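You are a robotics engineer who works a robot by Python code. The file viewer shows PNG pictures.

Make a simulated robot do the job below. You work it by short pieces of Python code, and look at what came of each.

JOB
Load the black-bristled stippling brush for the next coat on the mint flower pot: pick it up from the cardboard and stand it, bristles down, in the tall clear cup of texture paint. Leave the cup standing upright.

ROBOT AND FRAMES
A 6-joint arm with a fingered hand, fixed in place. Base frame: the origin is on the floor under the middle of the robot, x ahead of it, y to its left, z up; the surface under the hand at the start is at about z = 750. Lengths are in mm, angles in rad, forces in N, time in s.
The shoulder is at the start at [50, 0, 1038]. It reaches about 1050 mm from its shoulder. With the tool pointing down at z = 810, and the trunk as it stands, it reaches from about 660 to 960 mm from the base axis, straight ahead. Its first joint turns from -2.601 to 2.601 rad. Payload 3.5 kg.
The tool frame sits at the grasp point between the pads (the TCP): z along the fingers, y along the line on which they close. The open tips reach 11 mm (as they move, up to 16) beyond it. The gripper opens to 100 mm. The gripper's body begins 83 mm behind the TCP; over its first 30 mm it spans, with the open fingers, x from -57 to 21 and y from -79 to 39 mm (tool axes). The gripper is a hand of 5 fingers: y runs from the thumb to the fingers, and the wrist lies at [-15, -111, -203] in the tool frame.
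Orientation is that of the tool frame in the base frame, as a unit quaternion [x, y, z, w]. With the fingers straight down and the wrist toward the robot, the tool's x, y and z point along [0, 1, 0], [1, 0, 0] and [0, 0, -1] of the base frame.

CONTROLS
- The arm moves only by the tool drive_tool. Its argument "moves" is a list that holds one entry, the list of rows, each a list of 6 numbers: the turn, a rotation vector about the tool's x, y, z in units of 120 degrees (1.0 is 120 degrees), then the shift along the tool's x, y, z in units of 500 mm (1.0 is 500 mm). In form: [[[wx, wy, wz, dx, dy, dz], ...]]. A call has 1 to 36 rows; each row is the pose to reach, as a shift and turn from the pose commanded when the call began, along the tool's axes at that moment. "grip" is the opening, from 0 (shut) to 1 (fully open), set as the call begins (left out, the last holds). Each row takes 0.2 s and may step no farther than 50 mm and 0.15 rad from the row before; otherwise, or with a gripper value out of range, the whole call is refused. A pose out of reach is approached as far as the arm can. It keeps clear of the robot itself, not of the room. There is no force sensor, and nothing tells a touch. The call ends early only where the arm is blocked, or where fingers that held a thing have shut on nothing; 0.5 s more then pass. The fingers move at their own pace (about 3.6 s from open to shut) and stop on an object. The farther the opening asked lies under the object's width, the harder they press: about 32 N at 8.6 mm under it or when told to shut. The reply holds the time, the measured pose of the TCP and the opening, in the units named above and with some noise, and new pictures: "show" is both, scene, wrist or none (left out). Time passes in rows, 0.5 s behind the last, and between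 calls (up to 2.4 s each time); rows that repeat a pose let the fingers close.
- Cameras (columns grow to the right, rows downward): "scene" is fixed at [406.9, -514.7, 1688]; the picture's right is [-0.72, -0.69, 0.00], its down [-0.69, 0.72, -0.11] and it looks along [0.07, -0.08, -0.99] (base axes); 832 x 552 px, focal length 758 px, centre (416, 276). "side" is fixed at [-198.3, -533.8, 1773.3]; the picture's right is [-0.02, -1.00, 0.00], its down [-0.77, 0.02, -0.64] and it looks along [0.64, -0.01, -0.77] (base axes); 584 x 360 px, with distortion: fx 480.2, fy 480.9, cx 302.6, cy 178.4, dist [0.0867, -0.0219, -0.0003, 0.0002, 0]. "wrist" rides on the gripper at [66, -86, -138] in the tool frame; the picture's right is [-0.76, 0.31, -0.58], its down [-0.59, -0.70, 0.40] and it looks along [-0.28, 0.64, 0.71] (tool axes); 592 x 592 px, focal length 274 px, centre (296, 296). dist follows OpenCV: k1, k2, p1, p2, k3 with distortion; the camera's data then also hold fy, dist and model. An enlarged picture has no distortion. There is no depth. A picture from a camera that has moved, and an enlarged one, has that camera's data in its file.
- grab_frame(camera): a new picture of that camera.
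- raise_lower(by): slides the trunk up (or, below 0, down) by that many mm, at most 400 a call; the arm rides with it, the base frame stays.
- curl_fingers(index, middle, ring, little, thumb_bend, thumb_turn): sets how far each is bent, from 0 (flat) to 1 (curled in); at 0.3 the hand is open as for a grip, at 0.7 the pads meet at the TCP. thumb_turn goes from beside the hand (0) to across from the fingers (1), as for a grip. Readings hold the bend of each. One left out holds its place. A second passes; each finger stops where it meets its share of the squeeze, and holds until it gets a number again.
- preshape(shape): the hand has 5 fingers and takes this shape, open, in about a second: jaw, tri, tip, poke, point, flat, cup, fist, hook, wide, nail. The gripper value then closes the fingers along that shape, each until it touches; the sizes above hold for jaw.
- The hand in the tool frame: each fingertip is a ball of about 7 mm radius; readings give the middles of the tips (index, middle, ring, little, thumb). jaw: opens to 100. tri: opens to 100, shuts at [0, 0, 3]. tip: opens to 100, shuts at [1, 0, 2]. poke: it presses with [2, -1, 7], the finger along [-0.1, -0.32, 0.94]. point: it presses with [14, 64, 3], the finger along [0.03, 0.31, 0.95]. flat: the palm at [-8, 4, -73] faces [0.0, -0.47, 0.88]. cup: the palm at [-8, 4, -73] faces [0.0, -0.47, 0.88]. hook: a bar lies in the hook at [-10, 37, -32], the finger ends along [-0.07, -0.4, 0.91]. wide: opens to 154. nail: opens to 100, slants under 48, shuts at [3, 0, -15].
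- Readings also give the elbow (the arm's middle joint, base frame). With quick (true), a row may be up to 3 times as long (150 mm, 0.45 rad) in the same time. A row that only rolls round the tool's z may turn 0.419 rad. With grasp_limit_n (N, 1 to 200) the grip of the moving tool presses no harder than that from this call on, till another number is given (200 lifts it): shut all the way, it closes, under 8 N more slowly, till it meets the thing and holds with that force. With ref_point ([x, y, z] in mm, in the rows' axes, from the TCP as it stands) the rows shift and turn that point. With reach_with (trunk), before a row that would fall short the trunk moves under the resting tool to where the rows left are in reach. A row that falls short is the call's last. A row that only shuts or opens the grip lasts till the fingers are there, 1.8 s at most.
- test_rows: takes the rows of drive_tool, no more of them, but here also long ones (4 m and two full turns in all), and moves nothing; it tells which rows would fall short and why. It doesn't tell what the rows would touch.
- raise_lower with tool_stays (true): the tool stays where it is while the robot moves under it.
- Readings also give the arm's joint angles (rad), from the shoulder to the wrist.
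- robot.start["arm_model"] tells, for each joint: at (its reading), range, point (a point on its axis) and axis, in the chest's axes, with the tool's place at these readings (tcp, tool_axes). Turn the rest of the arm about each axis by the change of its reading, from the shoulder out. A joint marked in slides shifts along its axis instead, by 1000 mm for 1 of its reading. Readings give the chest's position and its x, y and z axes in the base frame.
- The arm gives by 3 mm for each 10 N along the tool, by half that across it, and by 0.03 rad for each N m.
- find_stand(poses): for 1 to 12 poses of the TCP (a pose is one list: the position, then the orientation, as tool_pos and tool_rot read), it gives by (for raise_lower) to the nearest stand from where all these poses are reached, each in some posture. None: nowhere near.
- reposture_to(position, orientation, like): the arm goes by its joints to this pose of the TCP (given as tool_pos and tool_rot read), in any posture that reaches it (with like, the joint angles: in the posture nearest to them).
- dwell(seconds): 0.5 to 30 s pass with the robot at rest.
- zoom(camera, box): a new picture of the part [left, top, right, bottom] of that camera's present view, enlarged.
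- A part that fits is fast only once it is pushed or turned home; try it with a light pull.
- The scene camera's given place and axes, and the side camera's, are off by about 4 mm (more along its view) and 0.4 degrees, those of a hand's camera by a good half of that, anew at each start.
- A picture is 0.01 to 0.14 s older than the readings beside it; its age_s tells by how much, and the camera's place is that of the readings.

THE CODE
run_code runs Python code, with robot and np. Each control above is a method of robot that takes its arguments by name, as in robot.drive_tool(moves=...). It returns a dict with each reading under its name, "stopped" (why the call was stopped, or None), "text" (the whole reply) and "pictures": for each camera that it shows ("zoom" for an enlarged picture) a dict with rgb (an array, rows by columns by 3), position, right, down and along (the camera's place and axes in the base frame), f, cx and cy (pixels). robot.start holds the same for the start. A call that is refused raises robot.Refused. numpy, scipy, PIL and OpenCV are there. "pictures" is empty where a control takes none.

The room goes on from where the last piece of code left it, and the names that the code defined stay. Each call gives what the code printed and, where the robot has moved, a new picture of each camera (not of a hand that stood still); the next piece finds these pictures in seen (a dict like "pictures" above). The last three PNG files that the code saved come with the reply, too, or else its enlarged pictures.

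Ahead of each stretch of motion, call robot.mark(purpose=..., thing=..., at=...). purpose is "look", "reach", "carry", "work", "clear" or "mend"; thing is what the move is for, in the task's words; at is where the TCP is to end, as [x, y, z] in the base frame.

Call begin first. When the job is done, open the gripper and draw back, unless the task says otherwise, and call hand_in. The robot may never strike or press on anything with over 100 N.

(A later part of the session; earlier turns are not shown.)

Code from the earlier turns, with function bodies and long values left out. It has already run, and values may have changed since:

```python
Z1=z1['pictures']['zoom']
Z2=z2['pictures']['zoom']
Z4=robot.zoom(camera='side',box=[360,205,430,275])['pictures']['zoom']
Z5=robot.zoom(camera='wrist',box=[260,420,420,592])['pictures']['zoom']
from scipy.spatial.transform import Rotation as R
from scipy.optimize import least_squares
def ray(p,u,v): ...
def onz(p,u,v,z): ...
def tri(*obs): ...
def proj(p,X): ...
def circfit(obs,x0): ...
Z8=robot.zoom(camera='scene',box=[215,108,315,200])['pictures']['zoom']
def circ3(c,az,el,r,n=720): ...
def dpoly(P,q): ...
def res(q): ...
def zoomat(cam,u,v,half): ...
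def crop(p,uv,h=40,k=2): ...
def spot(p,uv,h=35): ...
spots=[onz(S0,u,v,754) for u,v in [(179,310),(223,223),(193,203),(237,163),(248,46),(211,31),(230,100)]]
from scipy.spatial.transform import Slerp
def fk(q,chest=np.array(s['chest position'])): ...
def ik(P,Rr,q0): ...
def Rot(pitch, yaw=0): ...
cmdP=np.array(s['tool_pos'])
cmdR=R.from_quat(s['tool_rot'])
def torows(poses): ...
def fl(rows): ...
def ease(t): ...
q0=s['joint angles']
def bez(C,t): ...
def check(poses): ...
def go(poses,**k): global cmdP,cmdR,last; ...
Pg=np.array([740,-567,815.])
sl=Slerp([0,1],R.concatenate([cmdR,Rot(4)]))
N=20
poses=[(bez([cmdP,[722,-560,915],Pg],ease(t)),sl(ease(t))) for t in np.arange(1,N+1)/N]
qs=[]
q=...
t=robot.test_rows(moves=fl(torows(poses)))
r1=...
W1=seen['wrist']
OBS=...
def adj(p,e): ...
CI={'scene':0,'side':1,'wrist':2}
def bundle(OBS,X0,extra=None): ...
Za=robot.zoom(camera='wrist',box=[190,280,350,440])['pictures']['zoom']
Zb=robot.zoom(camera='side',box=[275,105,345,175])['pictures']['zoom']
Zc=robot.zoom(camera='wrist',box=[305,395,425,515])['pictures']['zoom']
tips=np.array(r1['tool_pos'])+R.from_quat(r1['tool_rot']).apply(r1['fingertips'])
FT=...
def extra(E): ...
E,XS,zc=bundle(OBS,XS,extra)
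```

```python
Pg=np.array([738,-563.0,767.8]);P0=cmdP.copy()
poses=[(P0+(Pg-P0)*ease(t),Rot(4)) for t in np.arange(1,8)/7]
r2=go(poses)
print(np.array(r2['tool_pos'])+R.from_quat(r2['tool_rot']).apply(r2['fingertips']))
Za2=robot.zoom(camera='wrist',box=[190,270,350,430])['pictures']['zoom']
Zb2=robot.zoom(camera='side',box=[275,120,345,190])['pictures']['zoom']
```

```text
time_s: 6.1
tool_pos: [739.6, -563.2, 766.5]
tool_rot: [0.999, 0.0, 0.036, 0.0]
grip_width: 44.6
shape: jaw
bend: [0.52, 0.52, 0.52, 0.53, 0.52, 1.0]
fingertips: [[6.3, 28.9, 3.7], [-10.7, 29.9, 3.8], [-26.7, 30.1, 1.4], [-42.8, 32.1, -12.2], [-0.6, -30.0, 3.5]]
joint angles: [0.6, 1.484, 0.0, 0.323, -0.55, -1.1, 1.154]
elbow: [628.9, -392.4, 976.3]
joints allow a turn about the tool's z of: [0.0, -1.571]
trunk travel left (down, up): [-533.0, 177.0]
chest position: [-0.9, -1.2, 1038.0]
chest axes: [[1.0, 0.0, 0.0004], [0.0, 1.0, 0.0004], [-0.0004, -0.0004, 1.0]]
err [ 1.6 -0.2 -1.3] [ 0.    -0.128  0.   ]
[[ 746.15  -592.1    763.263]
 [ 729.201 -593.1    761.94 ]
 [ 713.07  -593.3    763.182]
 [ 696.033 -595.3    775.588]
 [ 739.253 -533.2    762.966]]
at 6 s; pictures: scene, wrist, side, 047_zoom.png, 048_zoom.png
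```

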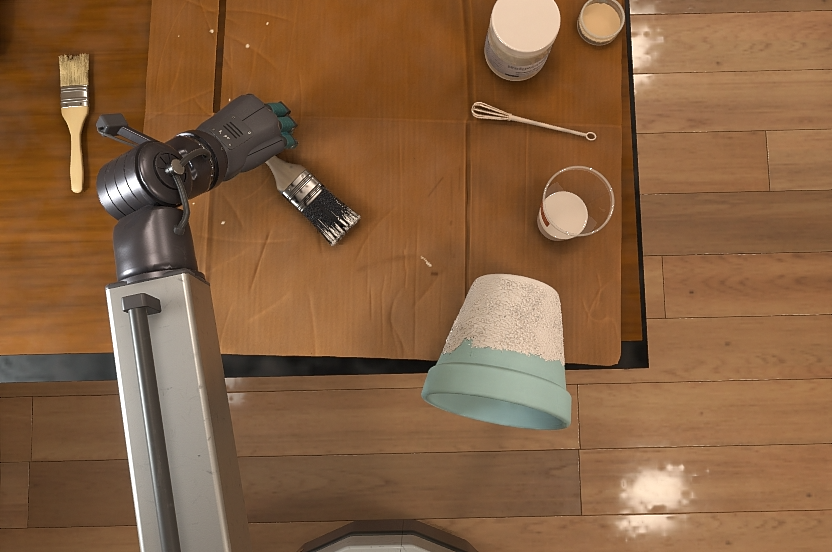

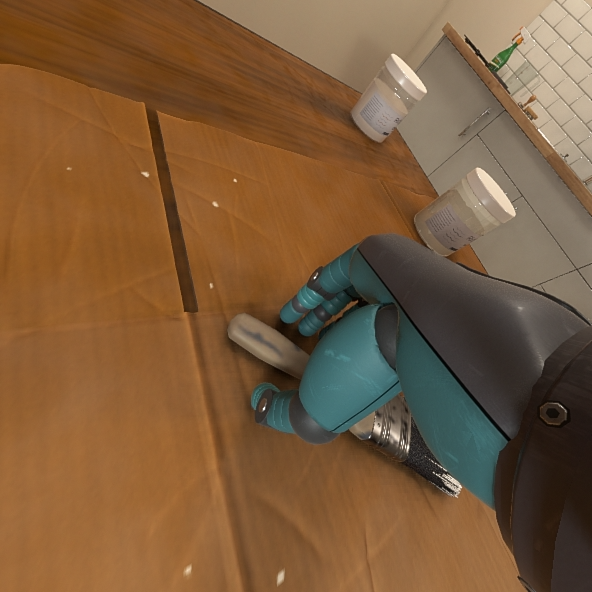

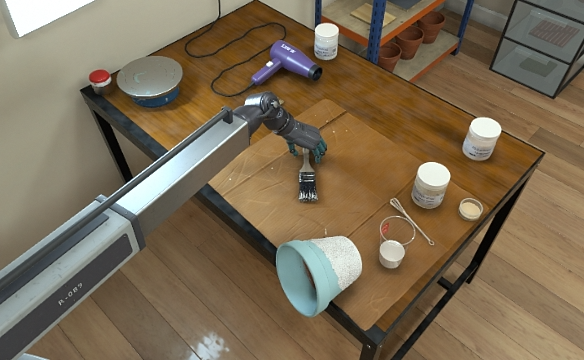

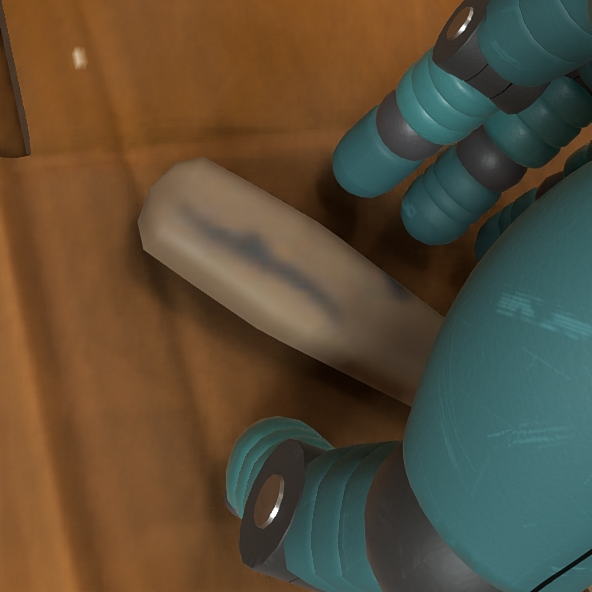

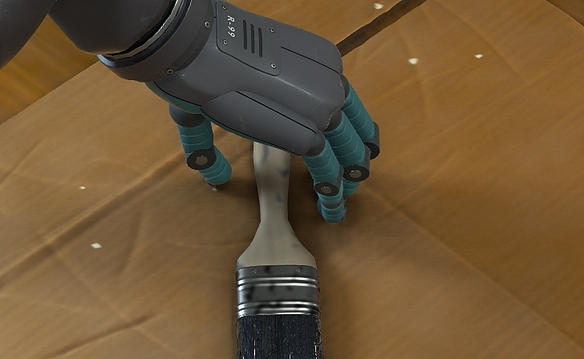

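```python
r3=robot.curl_fingers(index=0.7,middle=0.7,thumb_bend=0.7,ring=0.15,little=0.15)
print(r3['text'])
Za3=robot.zoom(camera='wrist',box=[190,270,350,430])['pictures']['zoom']
Zb3=robot.zoom(camera='side',box=[270,130,350,210])['pictures']['zoom']
```

```text
time_s: 7.4
tool_pos: [739.3, -565.2, 769.9]
tool_rot: [0.999, 0.002, 0.035, 0.003]
grip_width: 12.9
shape: fingers
bend: [0.64, 0.59, 0.17, 0.15, 0.69, 1.0]
fingertips: [[6.8, 15.5, 4.0], [-12.5, 16.8, 7.8], [-30.4, 74.6, -10.2], [-48.6, 63.2, -27.8], [2.7, -11.6, 3.4]]
joint angles: [0.6, 1.487, 0.0, 0.323, -0.552, -1.1, 1.147]
elbow: [628.1, -396.1, 980.8]
trunk travel left (down, up): [-533.0, 177.0]
chest position: [-1.6, -0.9, 1038.1]
chest axes: [[1.0, -0.0001, 0.001], [0.0001, 1.0, 0.0001], [-0.001, -0.0001, 1.0]]
at 7 s; pictures: scene, wrist, side, 051_zoom.png, 052_zoom.png
```

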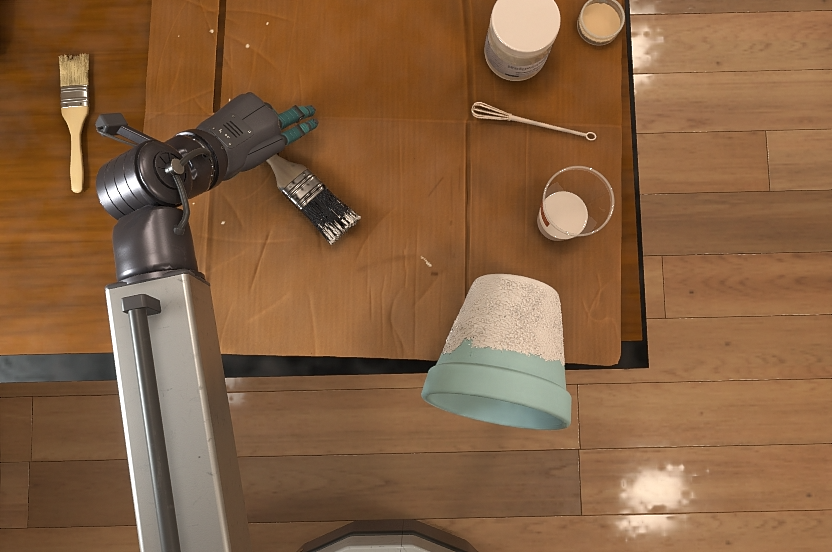

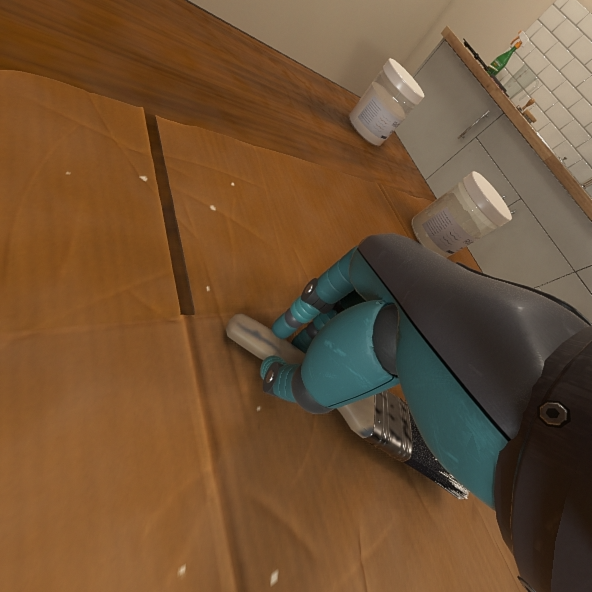

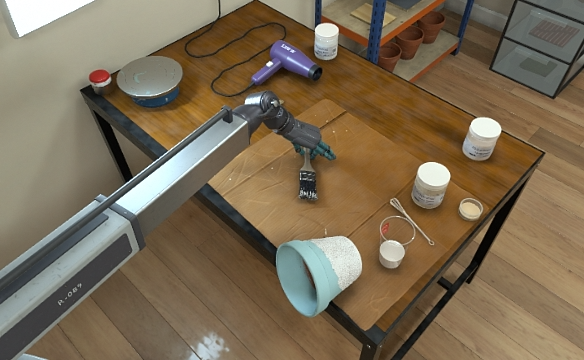

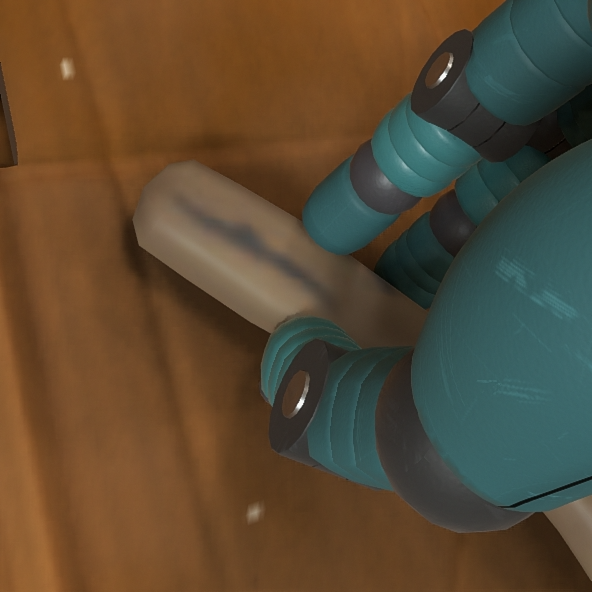

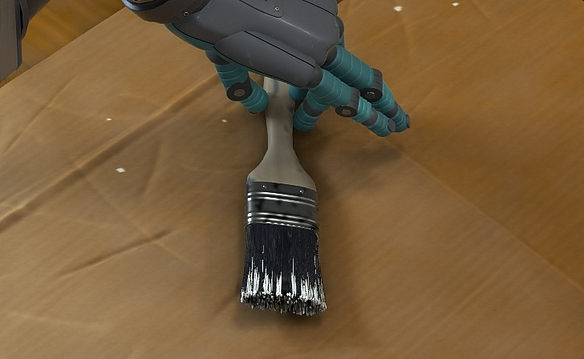

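```python
Zs3=robot.zoom(camera='scene',box=[260,148,370,248])['pictures']['zoom']
Zd3=robot.zoom(camera='side',box=[280,145,335,205])['pictures']['zoom']
z=robot.zoom(camera='wrist',box=[325,370,475,520]);Zw3=z['pictures']['zoom'];print(z['text'])
```

```text
3.95 times; it has an f, cx and cy of its own
at 7 s; pictures: 054_zoom.png, 055_zoom.png, 056_zoom.png
```

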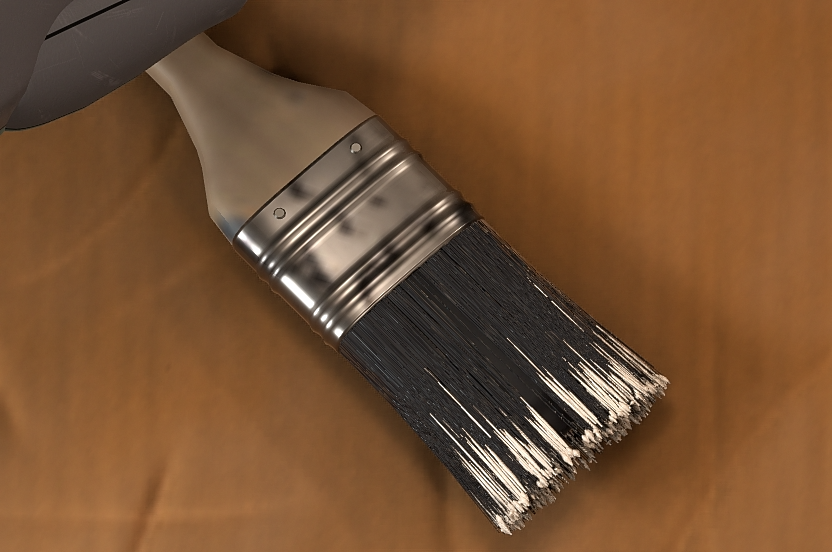

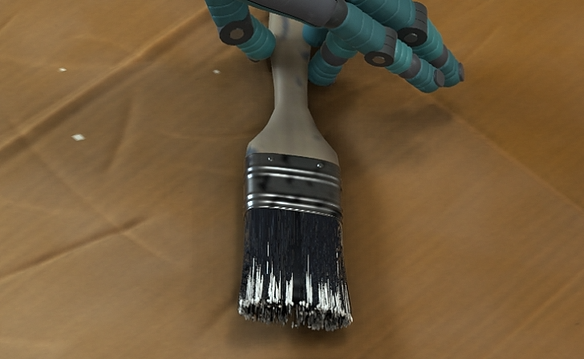

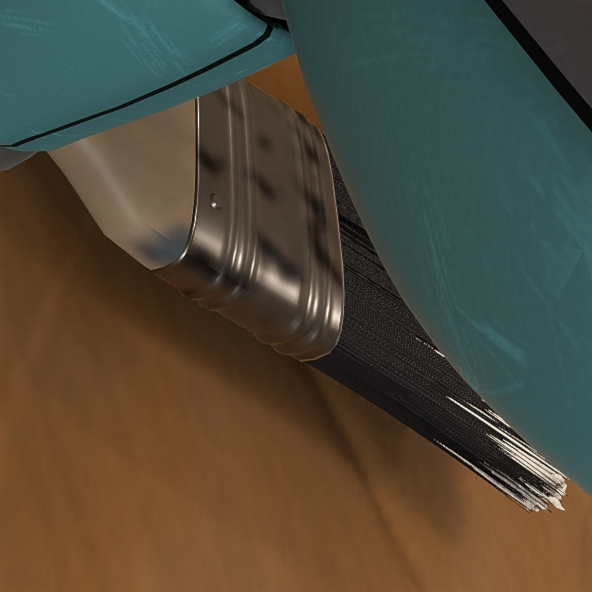

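```python
A=lambda p,c:adj(p,E[c])
print('rivL',tri((A(Zs3,0),279.5,213),(A(Zd3,1),270,159.5),(A(Zw3,2),216,202)))
print('rivR',tri((A(Zs3,0),356,147.5),(A(Zd3,1),319,165.5)))
print('tipL',tri((A(Zs3,0),507,531),(A(Zd3,1),242,304),(A(Zw3,2),562,507)))
print('tipR',tri((A(Zs3,0),667,381),(A(Zd3,1),350,318)))
print('mark before',onz(A(Za2,2),251,246,770),'after',onz(A(Za3,2),245,237,770),onz(A(Za3,2),245,237,773))
print(robot.test_rows(moves=fl(torows([(cmdP+[0,0,30],cmdR)])))['text'])
```

```text
rivL (array([ 659.738, -555.81 ,  777.544]), [0.4, 0.3, 0.2])
rivR (array([ 659.677, -578.378,  772.471]), [0.3, 0.3])
tipL (array([ 574.053, -540.648,  779.639]), [0.7, 1.0, 0.3])
tipR (array([ 573.278, -588.876,  770.103]), [0.1, 0.1])
mark before [ 759.971 -560.291  770.   ] after [ 760.086 -565.08   770.   ] [ 760.77  -563.324  773.   ]
every row is in reach
fingertips at the last pose, as now bent (base frame): [[746.0, -579.0, 793.0], [727.0, -580.0, 788.0], [709.0, -639.0, 804.0], [689.0, -627.0, 821.0], [741.0, -552.0, 793.0]]
at 7 s; pictures: scene, wrist, side
```

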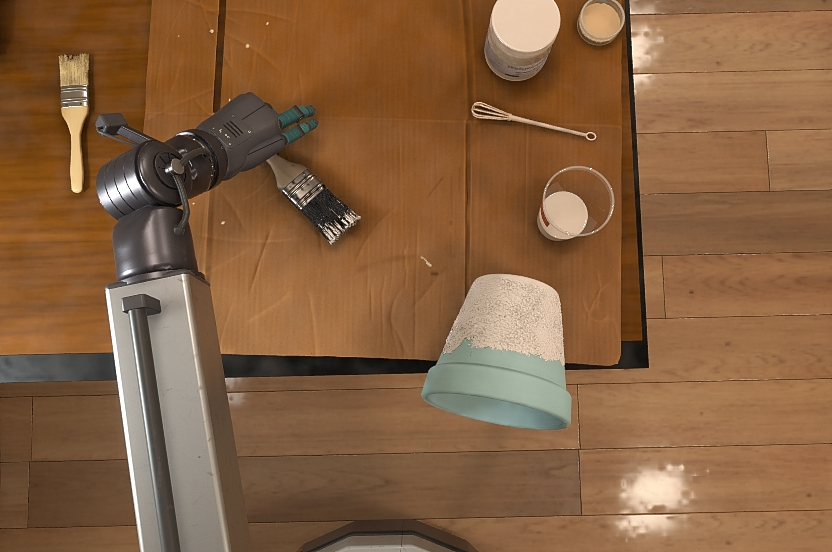

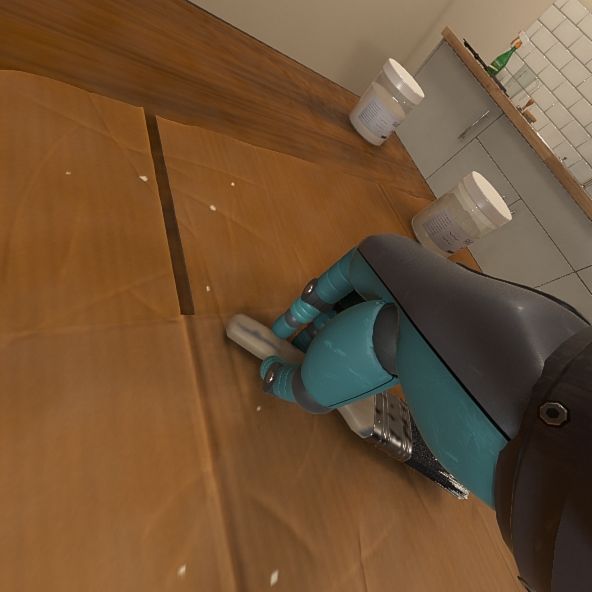

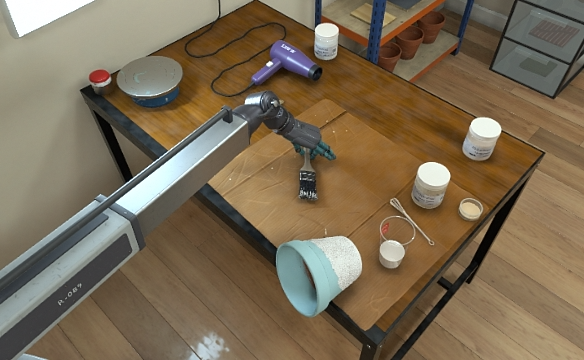

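```python
cmdP=cmdP+[1,-1,-1.4];cmdR=Rot(4.1)
robot.mark(purpose='carry',thing='black-bristled stippling brush',at=[395,-756,922])
P0=cmdP.copy();Pg=P0+[-3,0,45]
poses=[(P0+(Pg-P0)*ease(t),cmdR) for t in np.arange(1,8)/7]
r4=go(poses)
Zs4=robot.zoom(camera='scene',box=[250,140,370,248])['pictures']['zoom']
Zd4=robot.zoom(camera='side',box=[280,130,335,195])['pictures']['zoom']
Zw4=robot.zoom(camera='wrist',box=[210,260,490,540])['pictures']['zoom']
```

```text
time_s: 9.1
tool_pos: [736.4, -564.1, 811.2]
tool_rot: [0.999, 0.0, 0.036, -0.002]
grip_width: 0.0
shape: fingers
bend: [0.68, 0.68, 0.14, 0.15, 0.76, 1.0]
fingertips: [[5.5, 10.2, 2.8], [-12.0, 6.8, 6.7], [-30.4, 77.7, -9.9], [-48.2, 63.7, -28.5], [1.2, 0.3, -1.5]]
joint angles: [0.604, 1.539, 0.0, 0.318, -0.529, -1.147, 1.114]
elbow: [623.4, -396.7, 1018.6]
joints allow a turn about the tool's z of: [0.175, -1.571]
trunk travel left (down, up): [-533.0, 177.0]
chest position: [-1.0, -1.2, 1038.0]
chest axes: [[1.0, 0.0, 0.0005], [0.0, 1.0, 0.0004], [-0.0005, -0.0004, 1.0]]
err [ 0.4 -0.1 -0.2] [ 0.229 -0.028  0.008]
at 9 s; pictures: scene, wrist, side, 060_zoom.png, 061_zoom.png, 062_zoom.png
```

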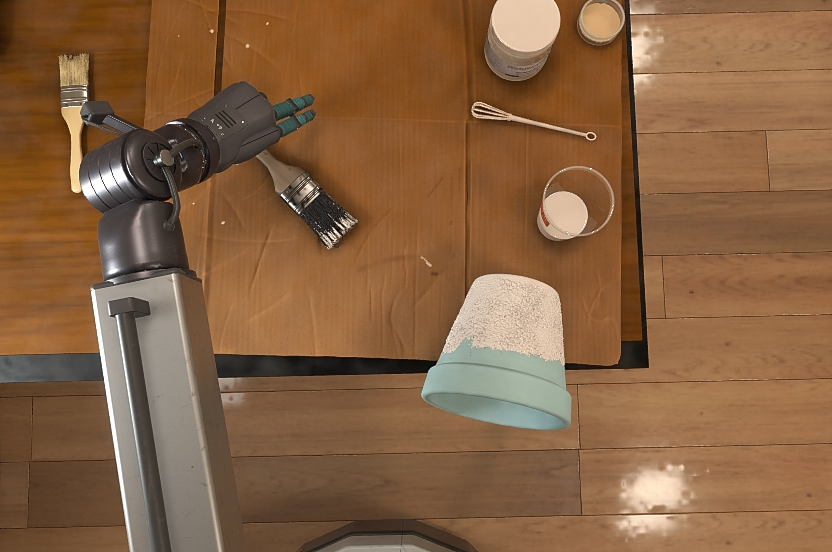

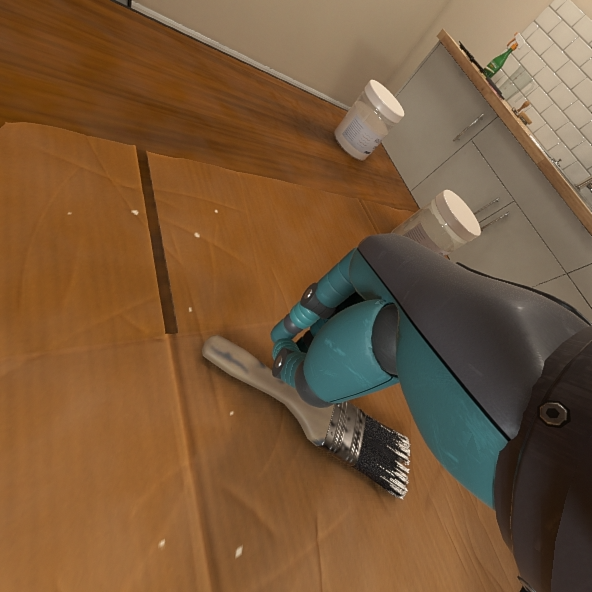

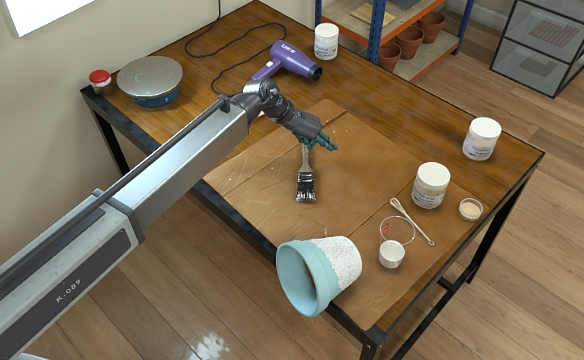

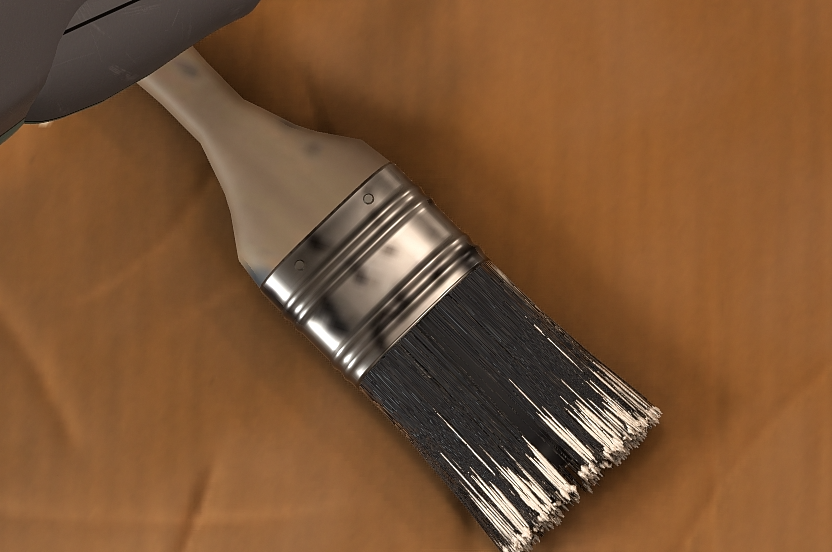

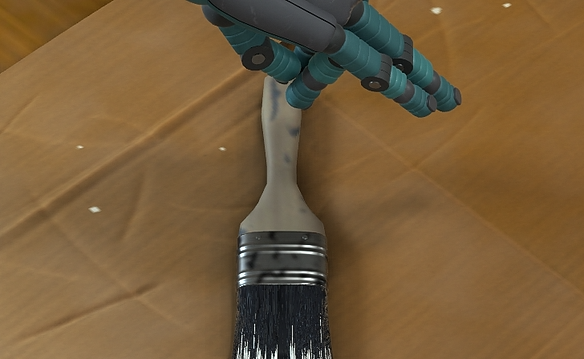

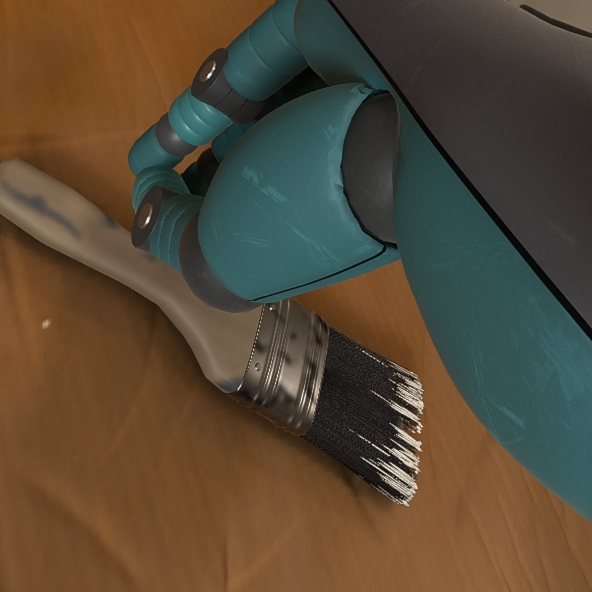

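```python
robot.mark(purpose='mend',thing='black-bristled stippling brush',at=[756,-564,766])
r5=robot.preshape(shape='tri');print(r5['text'])
Zs5=robot.zoom(camera='scene',box=[230,90,390,255])['pictures']['zoom']
Zd5=robot.zoom(camera='side',box=[275,105,345,210])['pictures']['zoom']
Zw5=robot.zoom(camera='wrist',box=[170,250,430,510])['pictures']['zoom']
print(onz(A(Zs4,0),299.5,265,771.5),onz(A(Zs4,0),368.5,198.5,771.5))
```

```text
time_s: 10.0
tool_pos: [736.4, -564.1, 810.9]
tool_rot: [0.999, 0.0, 0.036, -0.002]
grip_width: 99.7
shape: tri
bend: [0.31, 0.31, 0.91, 0.91, 0.3, 0.98]
fingertips: [[8.7, 55.4, -0.7], [-8.6, 55.5, 3.4], [-23.9, -15.2, -35.9], [-34.5, -13.5, -41.0], [0.1, -56.5, 3.7]]
joint angles: [0.604, 1.539, 0.0, 0.318, -0.529, -1.147, 1.114]
elbow: [624.5, -396.8, 1016.1]
trunk travel left (down, up): [-533.0, 177.0]
chest position: [-1.0, -1.2, 1038.0]
chest axes: [[1.0, 0.0, 0.0004], [0.0, 1.0, 0.0004], [-0.0004, -0.0004, 1.0]]
[ 659.891 -549.045  771.5  ] [ 659.371 -572.102  771.5  ]
at 10 s; pictures: scene, wrist, side, 065_zoom.png, 066_zoom.png, 067_zoom.png
```

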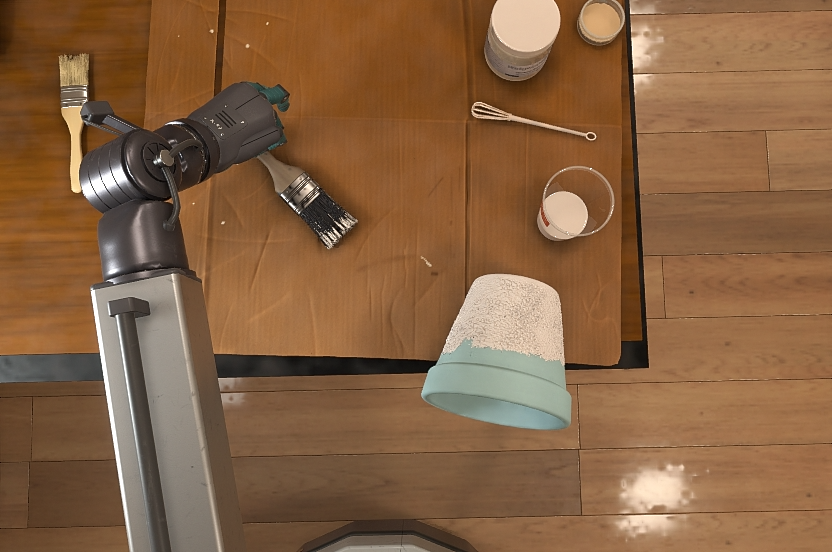

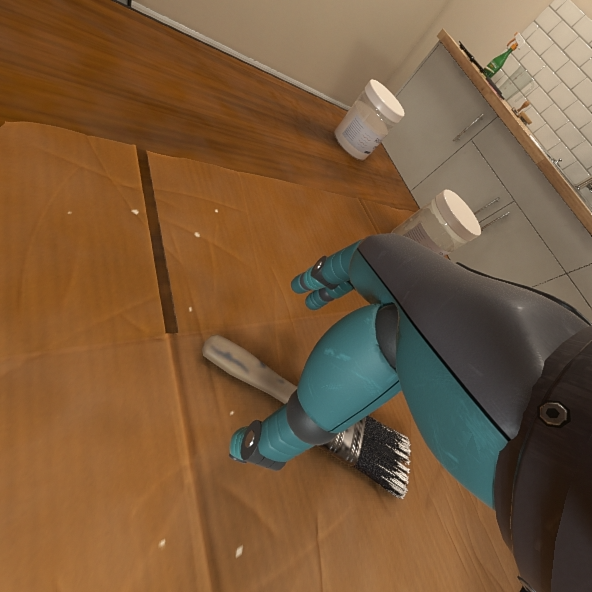

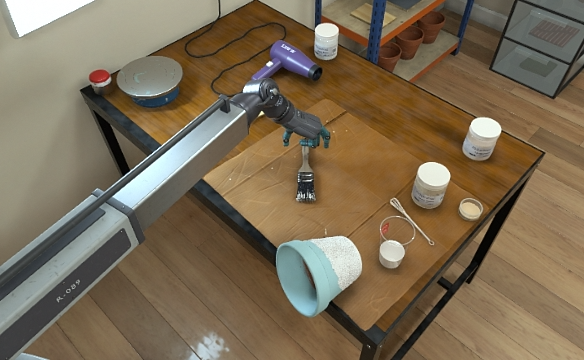

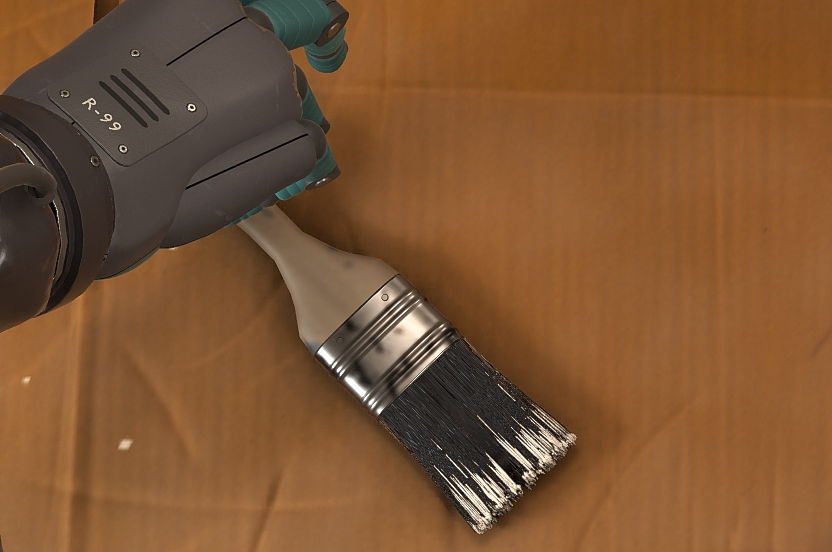

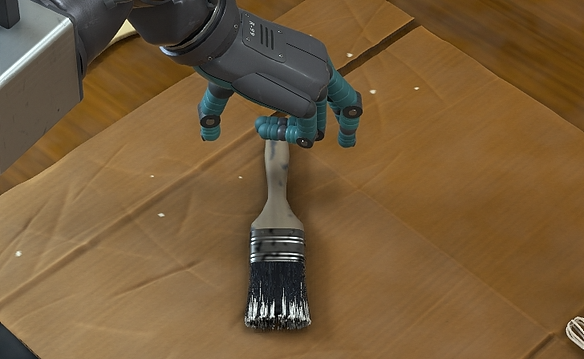

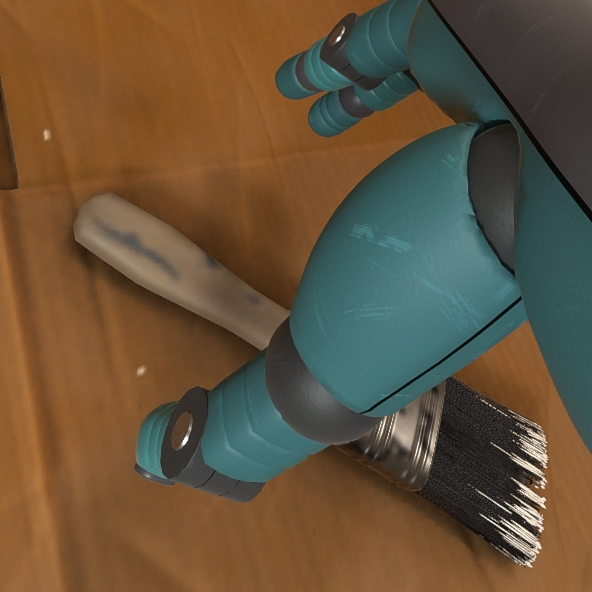

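```python
def totool(X,r):return R.from_quat(r['tool_rot']).inv().apply(np.array(X)-np.array(r['tool_pos']))
X,e=tri((A(Zs5,0),323,183),(A(Zd5,1),305,143));print('little PIP cap',totool(X,r5),e)
X,e=tri((A(Zs5,0),305,145),(A(Zd5,1),304,106));print('little MCP',totool(X,r5),e)
X,e=tri((A(Zs5,0),327,53),(A(Zd5,1),347,139),(A(Zw5,2),328,117));print('middle tip',totool(X,r5),e)
print('mark',onz(A(Zw5,2),133,240,770),onz(A(Zw5,2),176,275,770),'spots',onz(A(Zw5,2),141,370.5,754.7),onz(A(Zw5,2),46.5,134.5,754.7))
print('side w',onz(A(Zd5,1),265,160,763),onz(A(Zd5,1),289.5,160,763),onz(A(Zd5,1),268,199,763),onz(A(Zd5,1),286.5,199,763))
print('neck',onz(A(Zs4,0),201,144,763),onz(A(Zs4,0),243,98,763),'tips',onz(A(Zs5,0),481,533,763),onz(A(Zs5,0),576,438,763))
def RotG(pitch,roll,yaw):return R.from_euler('z',yaw,degrees=True)*R.from_euler('x',-roll,degrees=True)*Rot(pitch)
ft=np.array([[8.7,15,2.6],[-8.6,15,3.9],[0,-15,3.2]])
for x,pt,ro in((752,4,3),(755,4,4),(755,5,3),(757,5,4),(757,6,3),(757,4,5),(755,3,5)):
    Rr=RotG(pt,ro,-1.3);print(x,pt,ro,ik(np.array([x,-563,765]),Rr,r5['joint angles']),Rr.apply(ft)[:,2])
```

```text
little PIP cap [-53.741  17.039 -46.428] [0.9, 0.9]
little MCP [-51.34   16.917 -87.264] [0.6, 0.6]
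middle tip [-9.507 54.381  3.583] [0.4, 0.8, 1.1]
mark [ 759.125 -559.449  770.   ] [ 741.593 -556.837  770.   ] spots [ 734.386 -530.958  754.7  ] [ 800.095 -582.229  754.7  ]
side w [ 746.88  -552.839  763.   ] [ 746.44  -573.348  763.   ] [ 703.073 -554.375  763.   ] [ 702.747 -569.547  763.   ]
neck [ 700.676 -554.051  763.   ] [ 701.369 -569.234  763.   ] tips [ 574.066 -534.271  763.   ] [ 573.53  -583.788  763.   ]
752 4 3 [ 0.577  1.475  0.     0.33  -0.62  -1.096  1.222] [-1.199 -3.699 -3.973]
755 4 4 [ 0.571  1.473  0.     0.331 -0.641 -1.091  1.236] [-0.936 -3.433 -4.231]
755 5 3 [ 0.577  1.474  0.     0.33  -0.615 -1.082  1.23 ] [-1.044 -3.843 -3.968]
757 5 4 [ 0.572  1.472  0.     0.33  -0.636 -1.076  1.244] [-0.781 -3.577 -4.226]
757 6 3 [ 0.578  1.473  0.     0.329 -0.61  -1.068  1.238] [-0.889 -3.986 -3.963]
757 4 5 [ 0.566  1.47   0.     0.332 -0.662 -1.085  1.25 ] [-0.672 -3.166 -4.487]
755 3 5 [ 0.565  1.471  0.     0.333 -0.667 -1.099  1.242] [-0.826 -3.021 -4.491]
at 10 s; pictures: none, as the robot has not moved
```

```python
Rg=RotG(2,2,-1.3);Pg=np.array([740.7,-562.7,764.8]);P0=cmdP.copy();sl=Slerp([0,1],R.concatenate([cmdR,Rg]))
print(ik(Pg,Rg,r5['joint angles']))
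poses=[(bez([P0,Pg+[0,0,20],Pg],ease(t)),sl(ease(min(1,t*1.3)))) for t in np.arange(1,12)/11]
r6=go(poses,grip=0.34)
print(np.array(r6['tool_pos'])+R.from_quat(r6['tool_rot']).apply(r6['fingertips']))
Za6=robot.zoom(camera='wrist',box=[190,270,350,430])['pictures']['zoom']
Zb6=robot.zoom(camera='side',box=[275,120,345,190])['pictures']['zoom']
```

```text
[ 0.583  1.478  0.     0.328 -0.61  -1.128  1.191]
time_s: 12.7
tool_pos: [739.2, -562.5, 767.4]
tool_rot: [1.0, -0.01, 0.017, 0.015]
grip_width: 33.5
shape: tri
bend: [0.56, 0.57, 0.94, 0.96, 0.57, 1.0]
fingertips: [[7.5, 23.8, 4.6], [-8.9, 23.6, 4.2], [-23.7, -16.8, -41.4], [-32.8, -16.0, -48.7], [0.4, -25.1, 3.2]]
joint angles: [0.585, 1.48, 0.0, 0.328, -0.604, -1.131, 1.183]
elbow: [638.6, -391.4, 975.6]
joints allow a turn about the tool's z of: [0.0, -1.571]
trunk travel left (down, up): [-533.0, 177.0]
chest position: [-1.2, -1.0, 1038.1]
chest axes: [[1.0, 0.0, 0.0007], [0.0, 1.0, 0.0002], [-0.0007, -0.0002, 1.0]]
err [-1.5  0.2  2.6] [0.302 0.028 0.124]
[[ 746.361 -586.57   763.767]
 [ 729.965 -586.039  763.599]
 [ 714.468 -543.994  807.447]
 [ 705.113 -544.395  814.451]
 [ 740.222 -537.521  763.473]]
at 13 s; pictures: scene, wrist, side, 070_zoom.png, 071_zoom.png
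```

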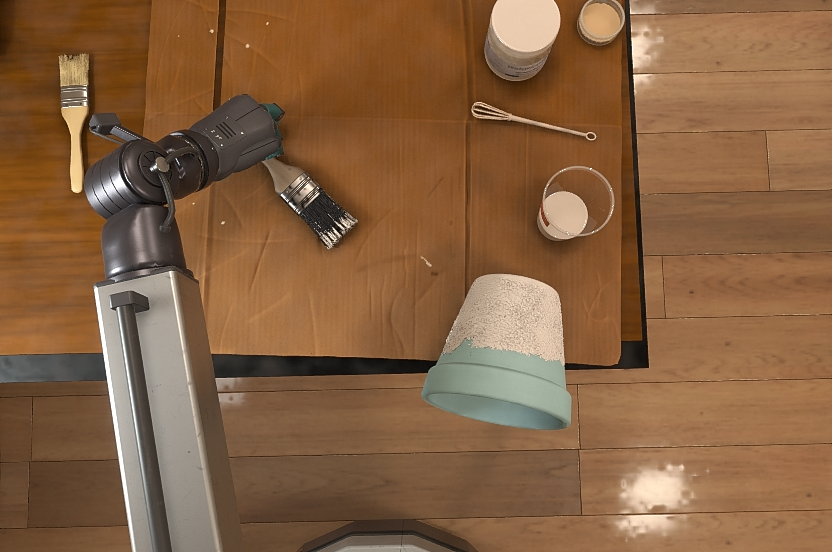

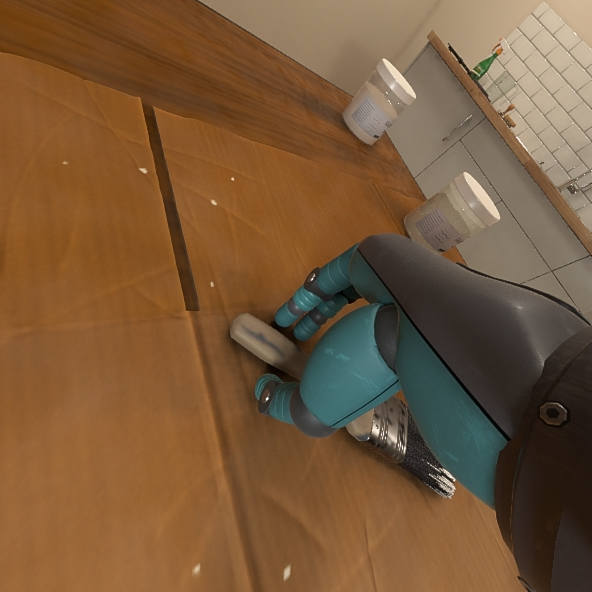

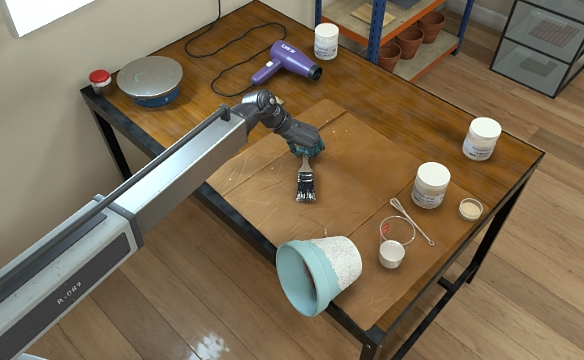

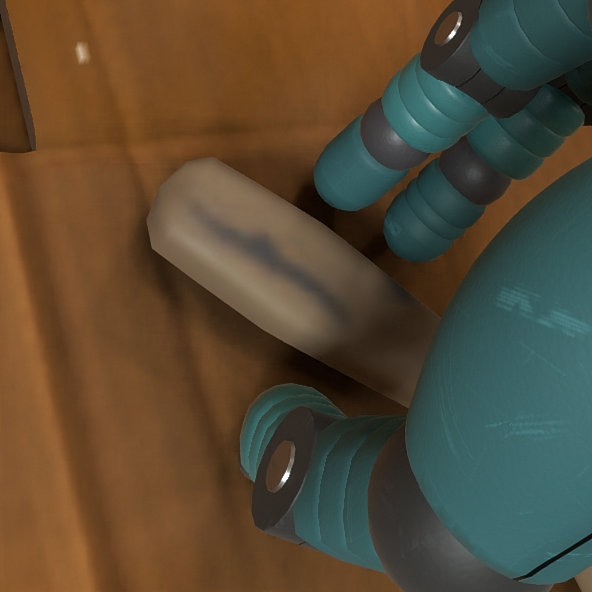

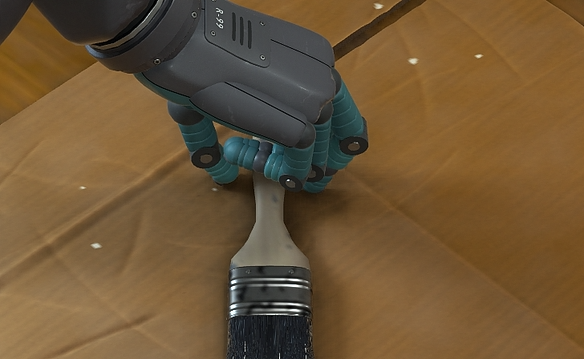

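```python
r7=go([(cmdP,cmdR)],grip=0.0,grasp_limit_n=24)
print(np.array(r7['tool_pos'])+R.from_quat(r7['tool_rot']).apply(r7['fingertips']))
Za7=robot.zoom(camera='wrist',box=[190,270,350,430])['pictures']['zoom']
Zd7=robot.zoom(camera='side',box=[280,145,335,205])['pictures']['zoom']
Zw7=robot.zoom(camera='wrist',box=[325,370,475,520])['pictures']['zoom']
```

```text
time_s: 14.4
tool_pos: [740.3, -562.2, 767.2]
tool_rot: [1.0, -0.01, 0.017, 0.015]
grip_width: 9.5
shape: tri
bend: [0.66, 0.66, 0.97, 1.0, 0.61, 1.0]
fingertips: [[9.7, 10.9, 2.6], [-5.3, 11.5, 3.0], [-23.5, -18.1, -45.5], [-31.4, -17.2, -55.0], [0.9, -17.1, 2.3]]
joint angles: [0.585, 1.48, 0.0, 0.328, -0.606, -1.131, 1.183]
elbow: [639.9, -387.9, 974.3]
joints allow a turn about the tool's z of: [0.0, -1.571]
trunk travel left (down, up): [-533.0, 177.0]
chest position: [-1.2, -1.1, 1038.0]
chest axes: [[1.0, -0.0001, 0.0007], [0.0001, 1.0, 0.0003], [-0.0007, -0.0003, 1.0]]
err [-0.4  0.5  2.4] [0.302 0.028 0.124]
[[ 749.857 -573.361  765.258]
 [ 734.869 -573.68   764.362]
 [ 715.657 -542.274  811.311]
 [ 707.425 -542.732  820.557]
 [ 741.627 -545.198  764.426]]
at 14 s; pictures: scene, wrist, side, 074_zoom.png, 075_zoom.png, 076_zoom.png
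```

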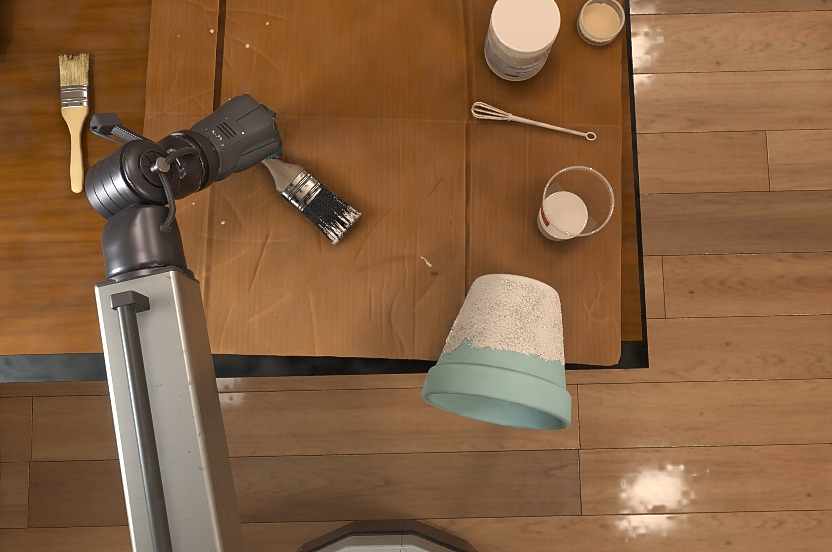

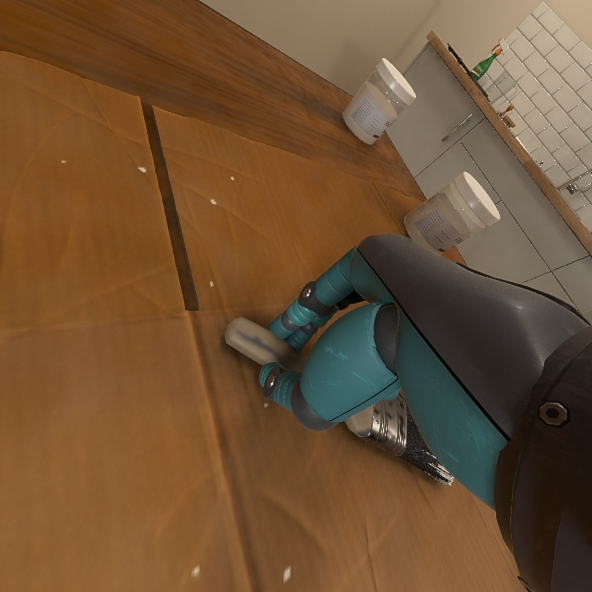

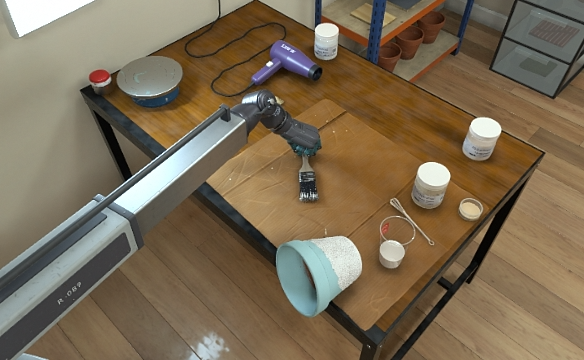

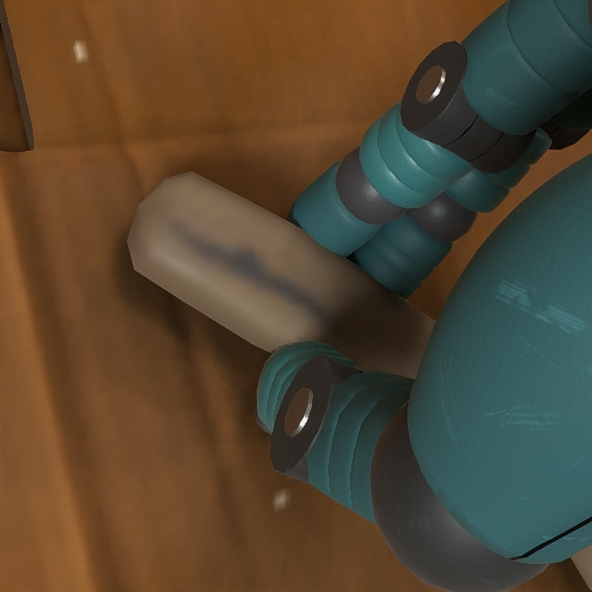

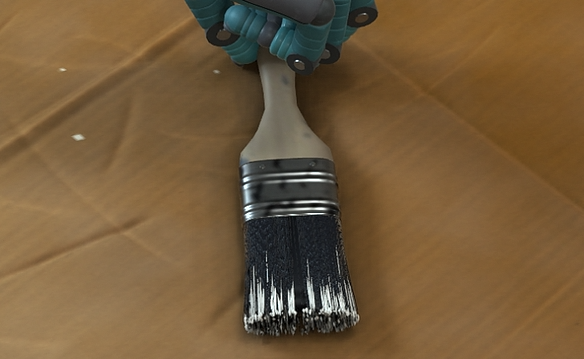

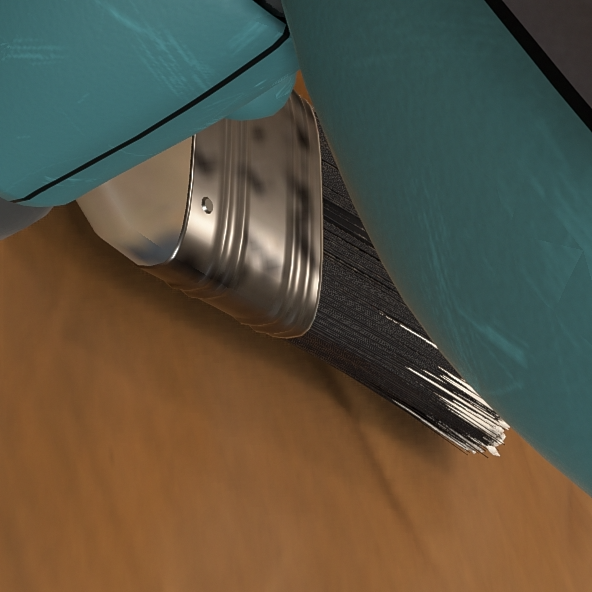

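```python
robot.mark(purpose='carry',thing='black-bristled stippling brush',at=[380,-762,922])
P0=cmdP.copy();Pg=P0+[-2,0,34]
poses=[(P0+(Pg-P0)*ease(t),cmdR) for t in np.arange(1,8)/7]
r8=go(poses)
Zs8=robot.zoom(camera='scene',box=[250,140,370,252])['pictures']['zoom']
Zd8=robot.zoom(camera='side',box=[280,135,335,205])['pictures']['zoom']
Zw8=robot.zoom(camera='wrist',box=[210,260,490,540])['pictures']['zoom']
```

```text
time_s: 16.2
tool_pos: [738.9, -562.0, 798.3]
tool_rot: [1.0, -0.01, 0.018, 0.016]
grip_width: 12.6
shape: tri
bend: [0.66, 0.68, 1.0, 1.0, 0.62, 1.0]
fingertips: [[6.5, 12.1, 3.4], [-12.8, 9.4, 2.9], [-23.3, -19.2, -55.5], [-31.9, -17.0, -62.8], [1.4, -16.8, 2.9]]
joint angles: [0.586, 1.52, 0.0, 0.325, -0.595, -1.162, 1.159]
elbow: [636.5, -393.5, 1001.8]
joints allow a turn about the tool's z of: [0.0, -1.571]
trunk travel left (down, up): [-533.0, 177.0]
chest position: [-0.9, -1.2, 1038.0]
chest axes: [[1.0, 0.0, 0.0004], [0.0, 1.0, 0.0004], [-0.0004, -0.0004, 1.0]]
err [ 0.2  0.7 -0.5] [ 0.186 -0.085  0.124]
at 16 s; pictures: scene, wrist, side, 079_zoom.png, 080_zoom.png, 081_zoom.png
```

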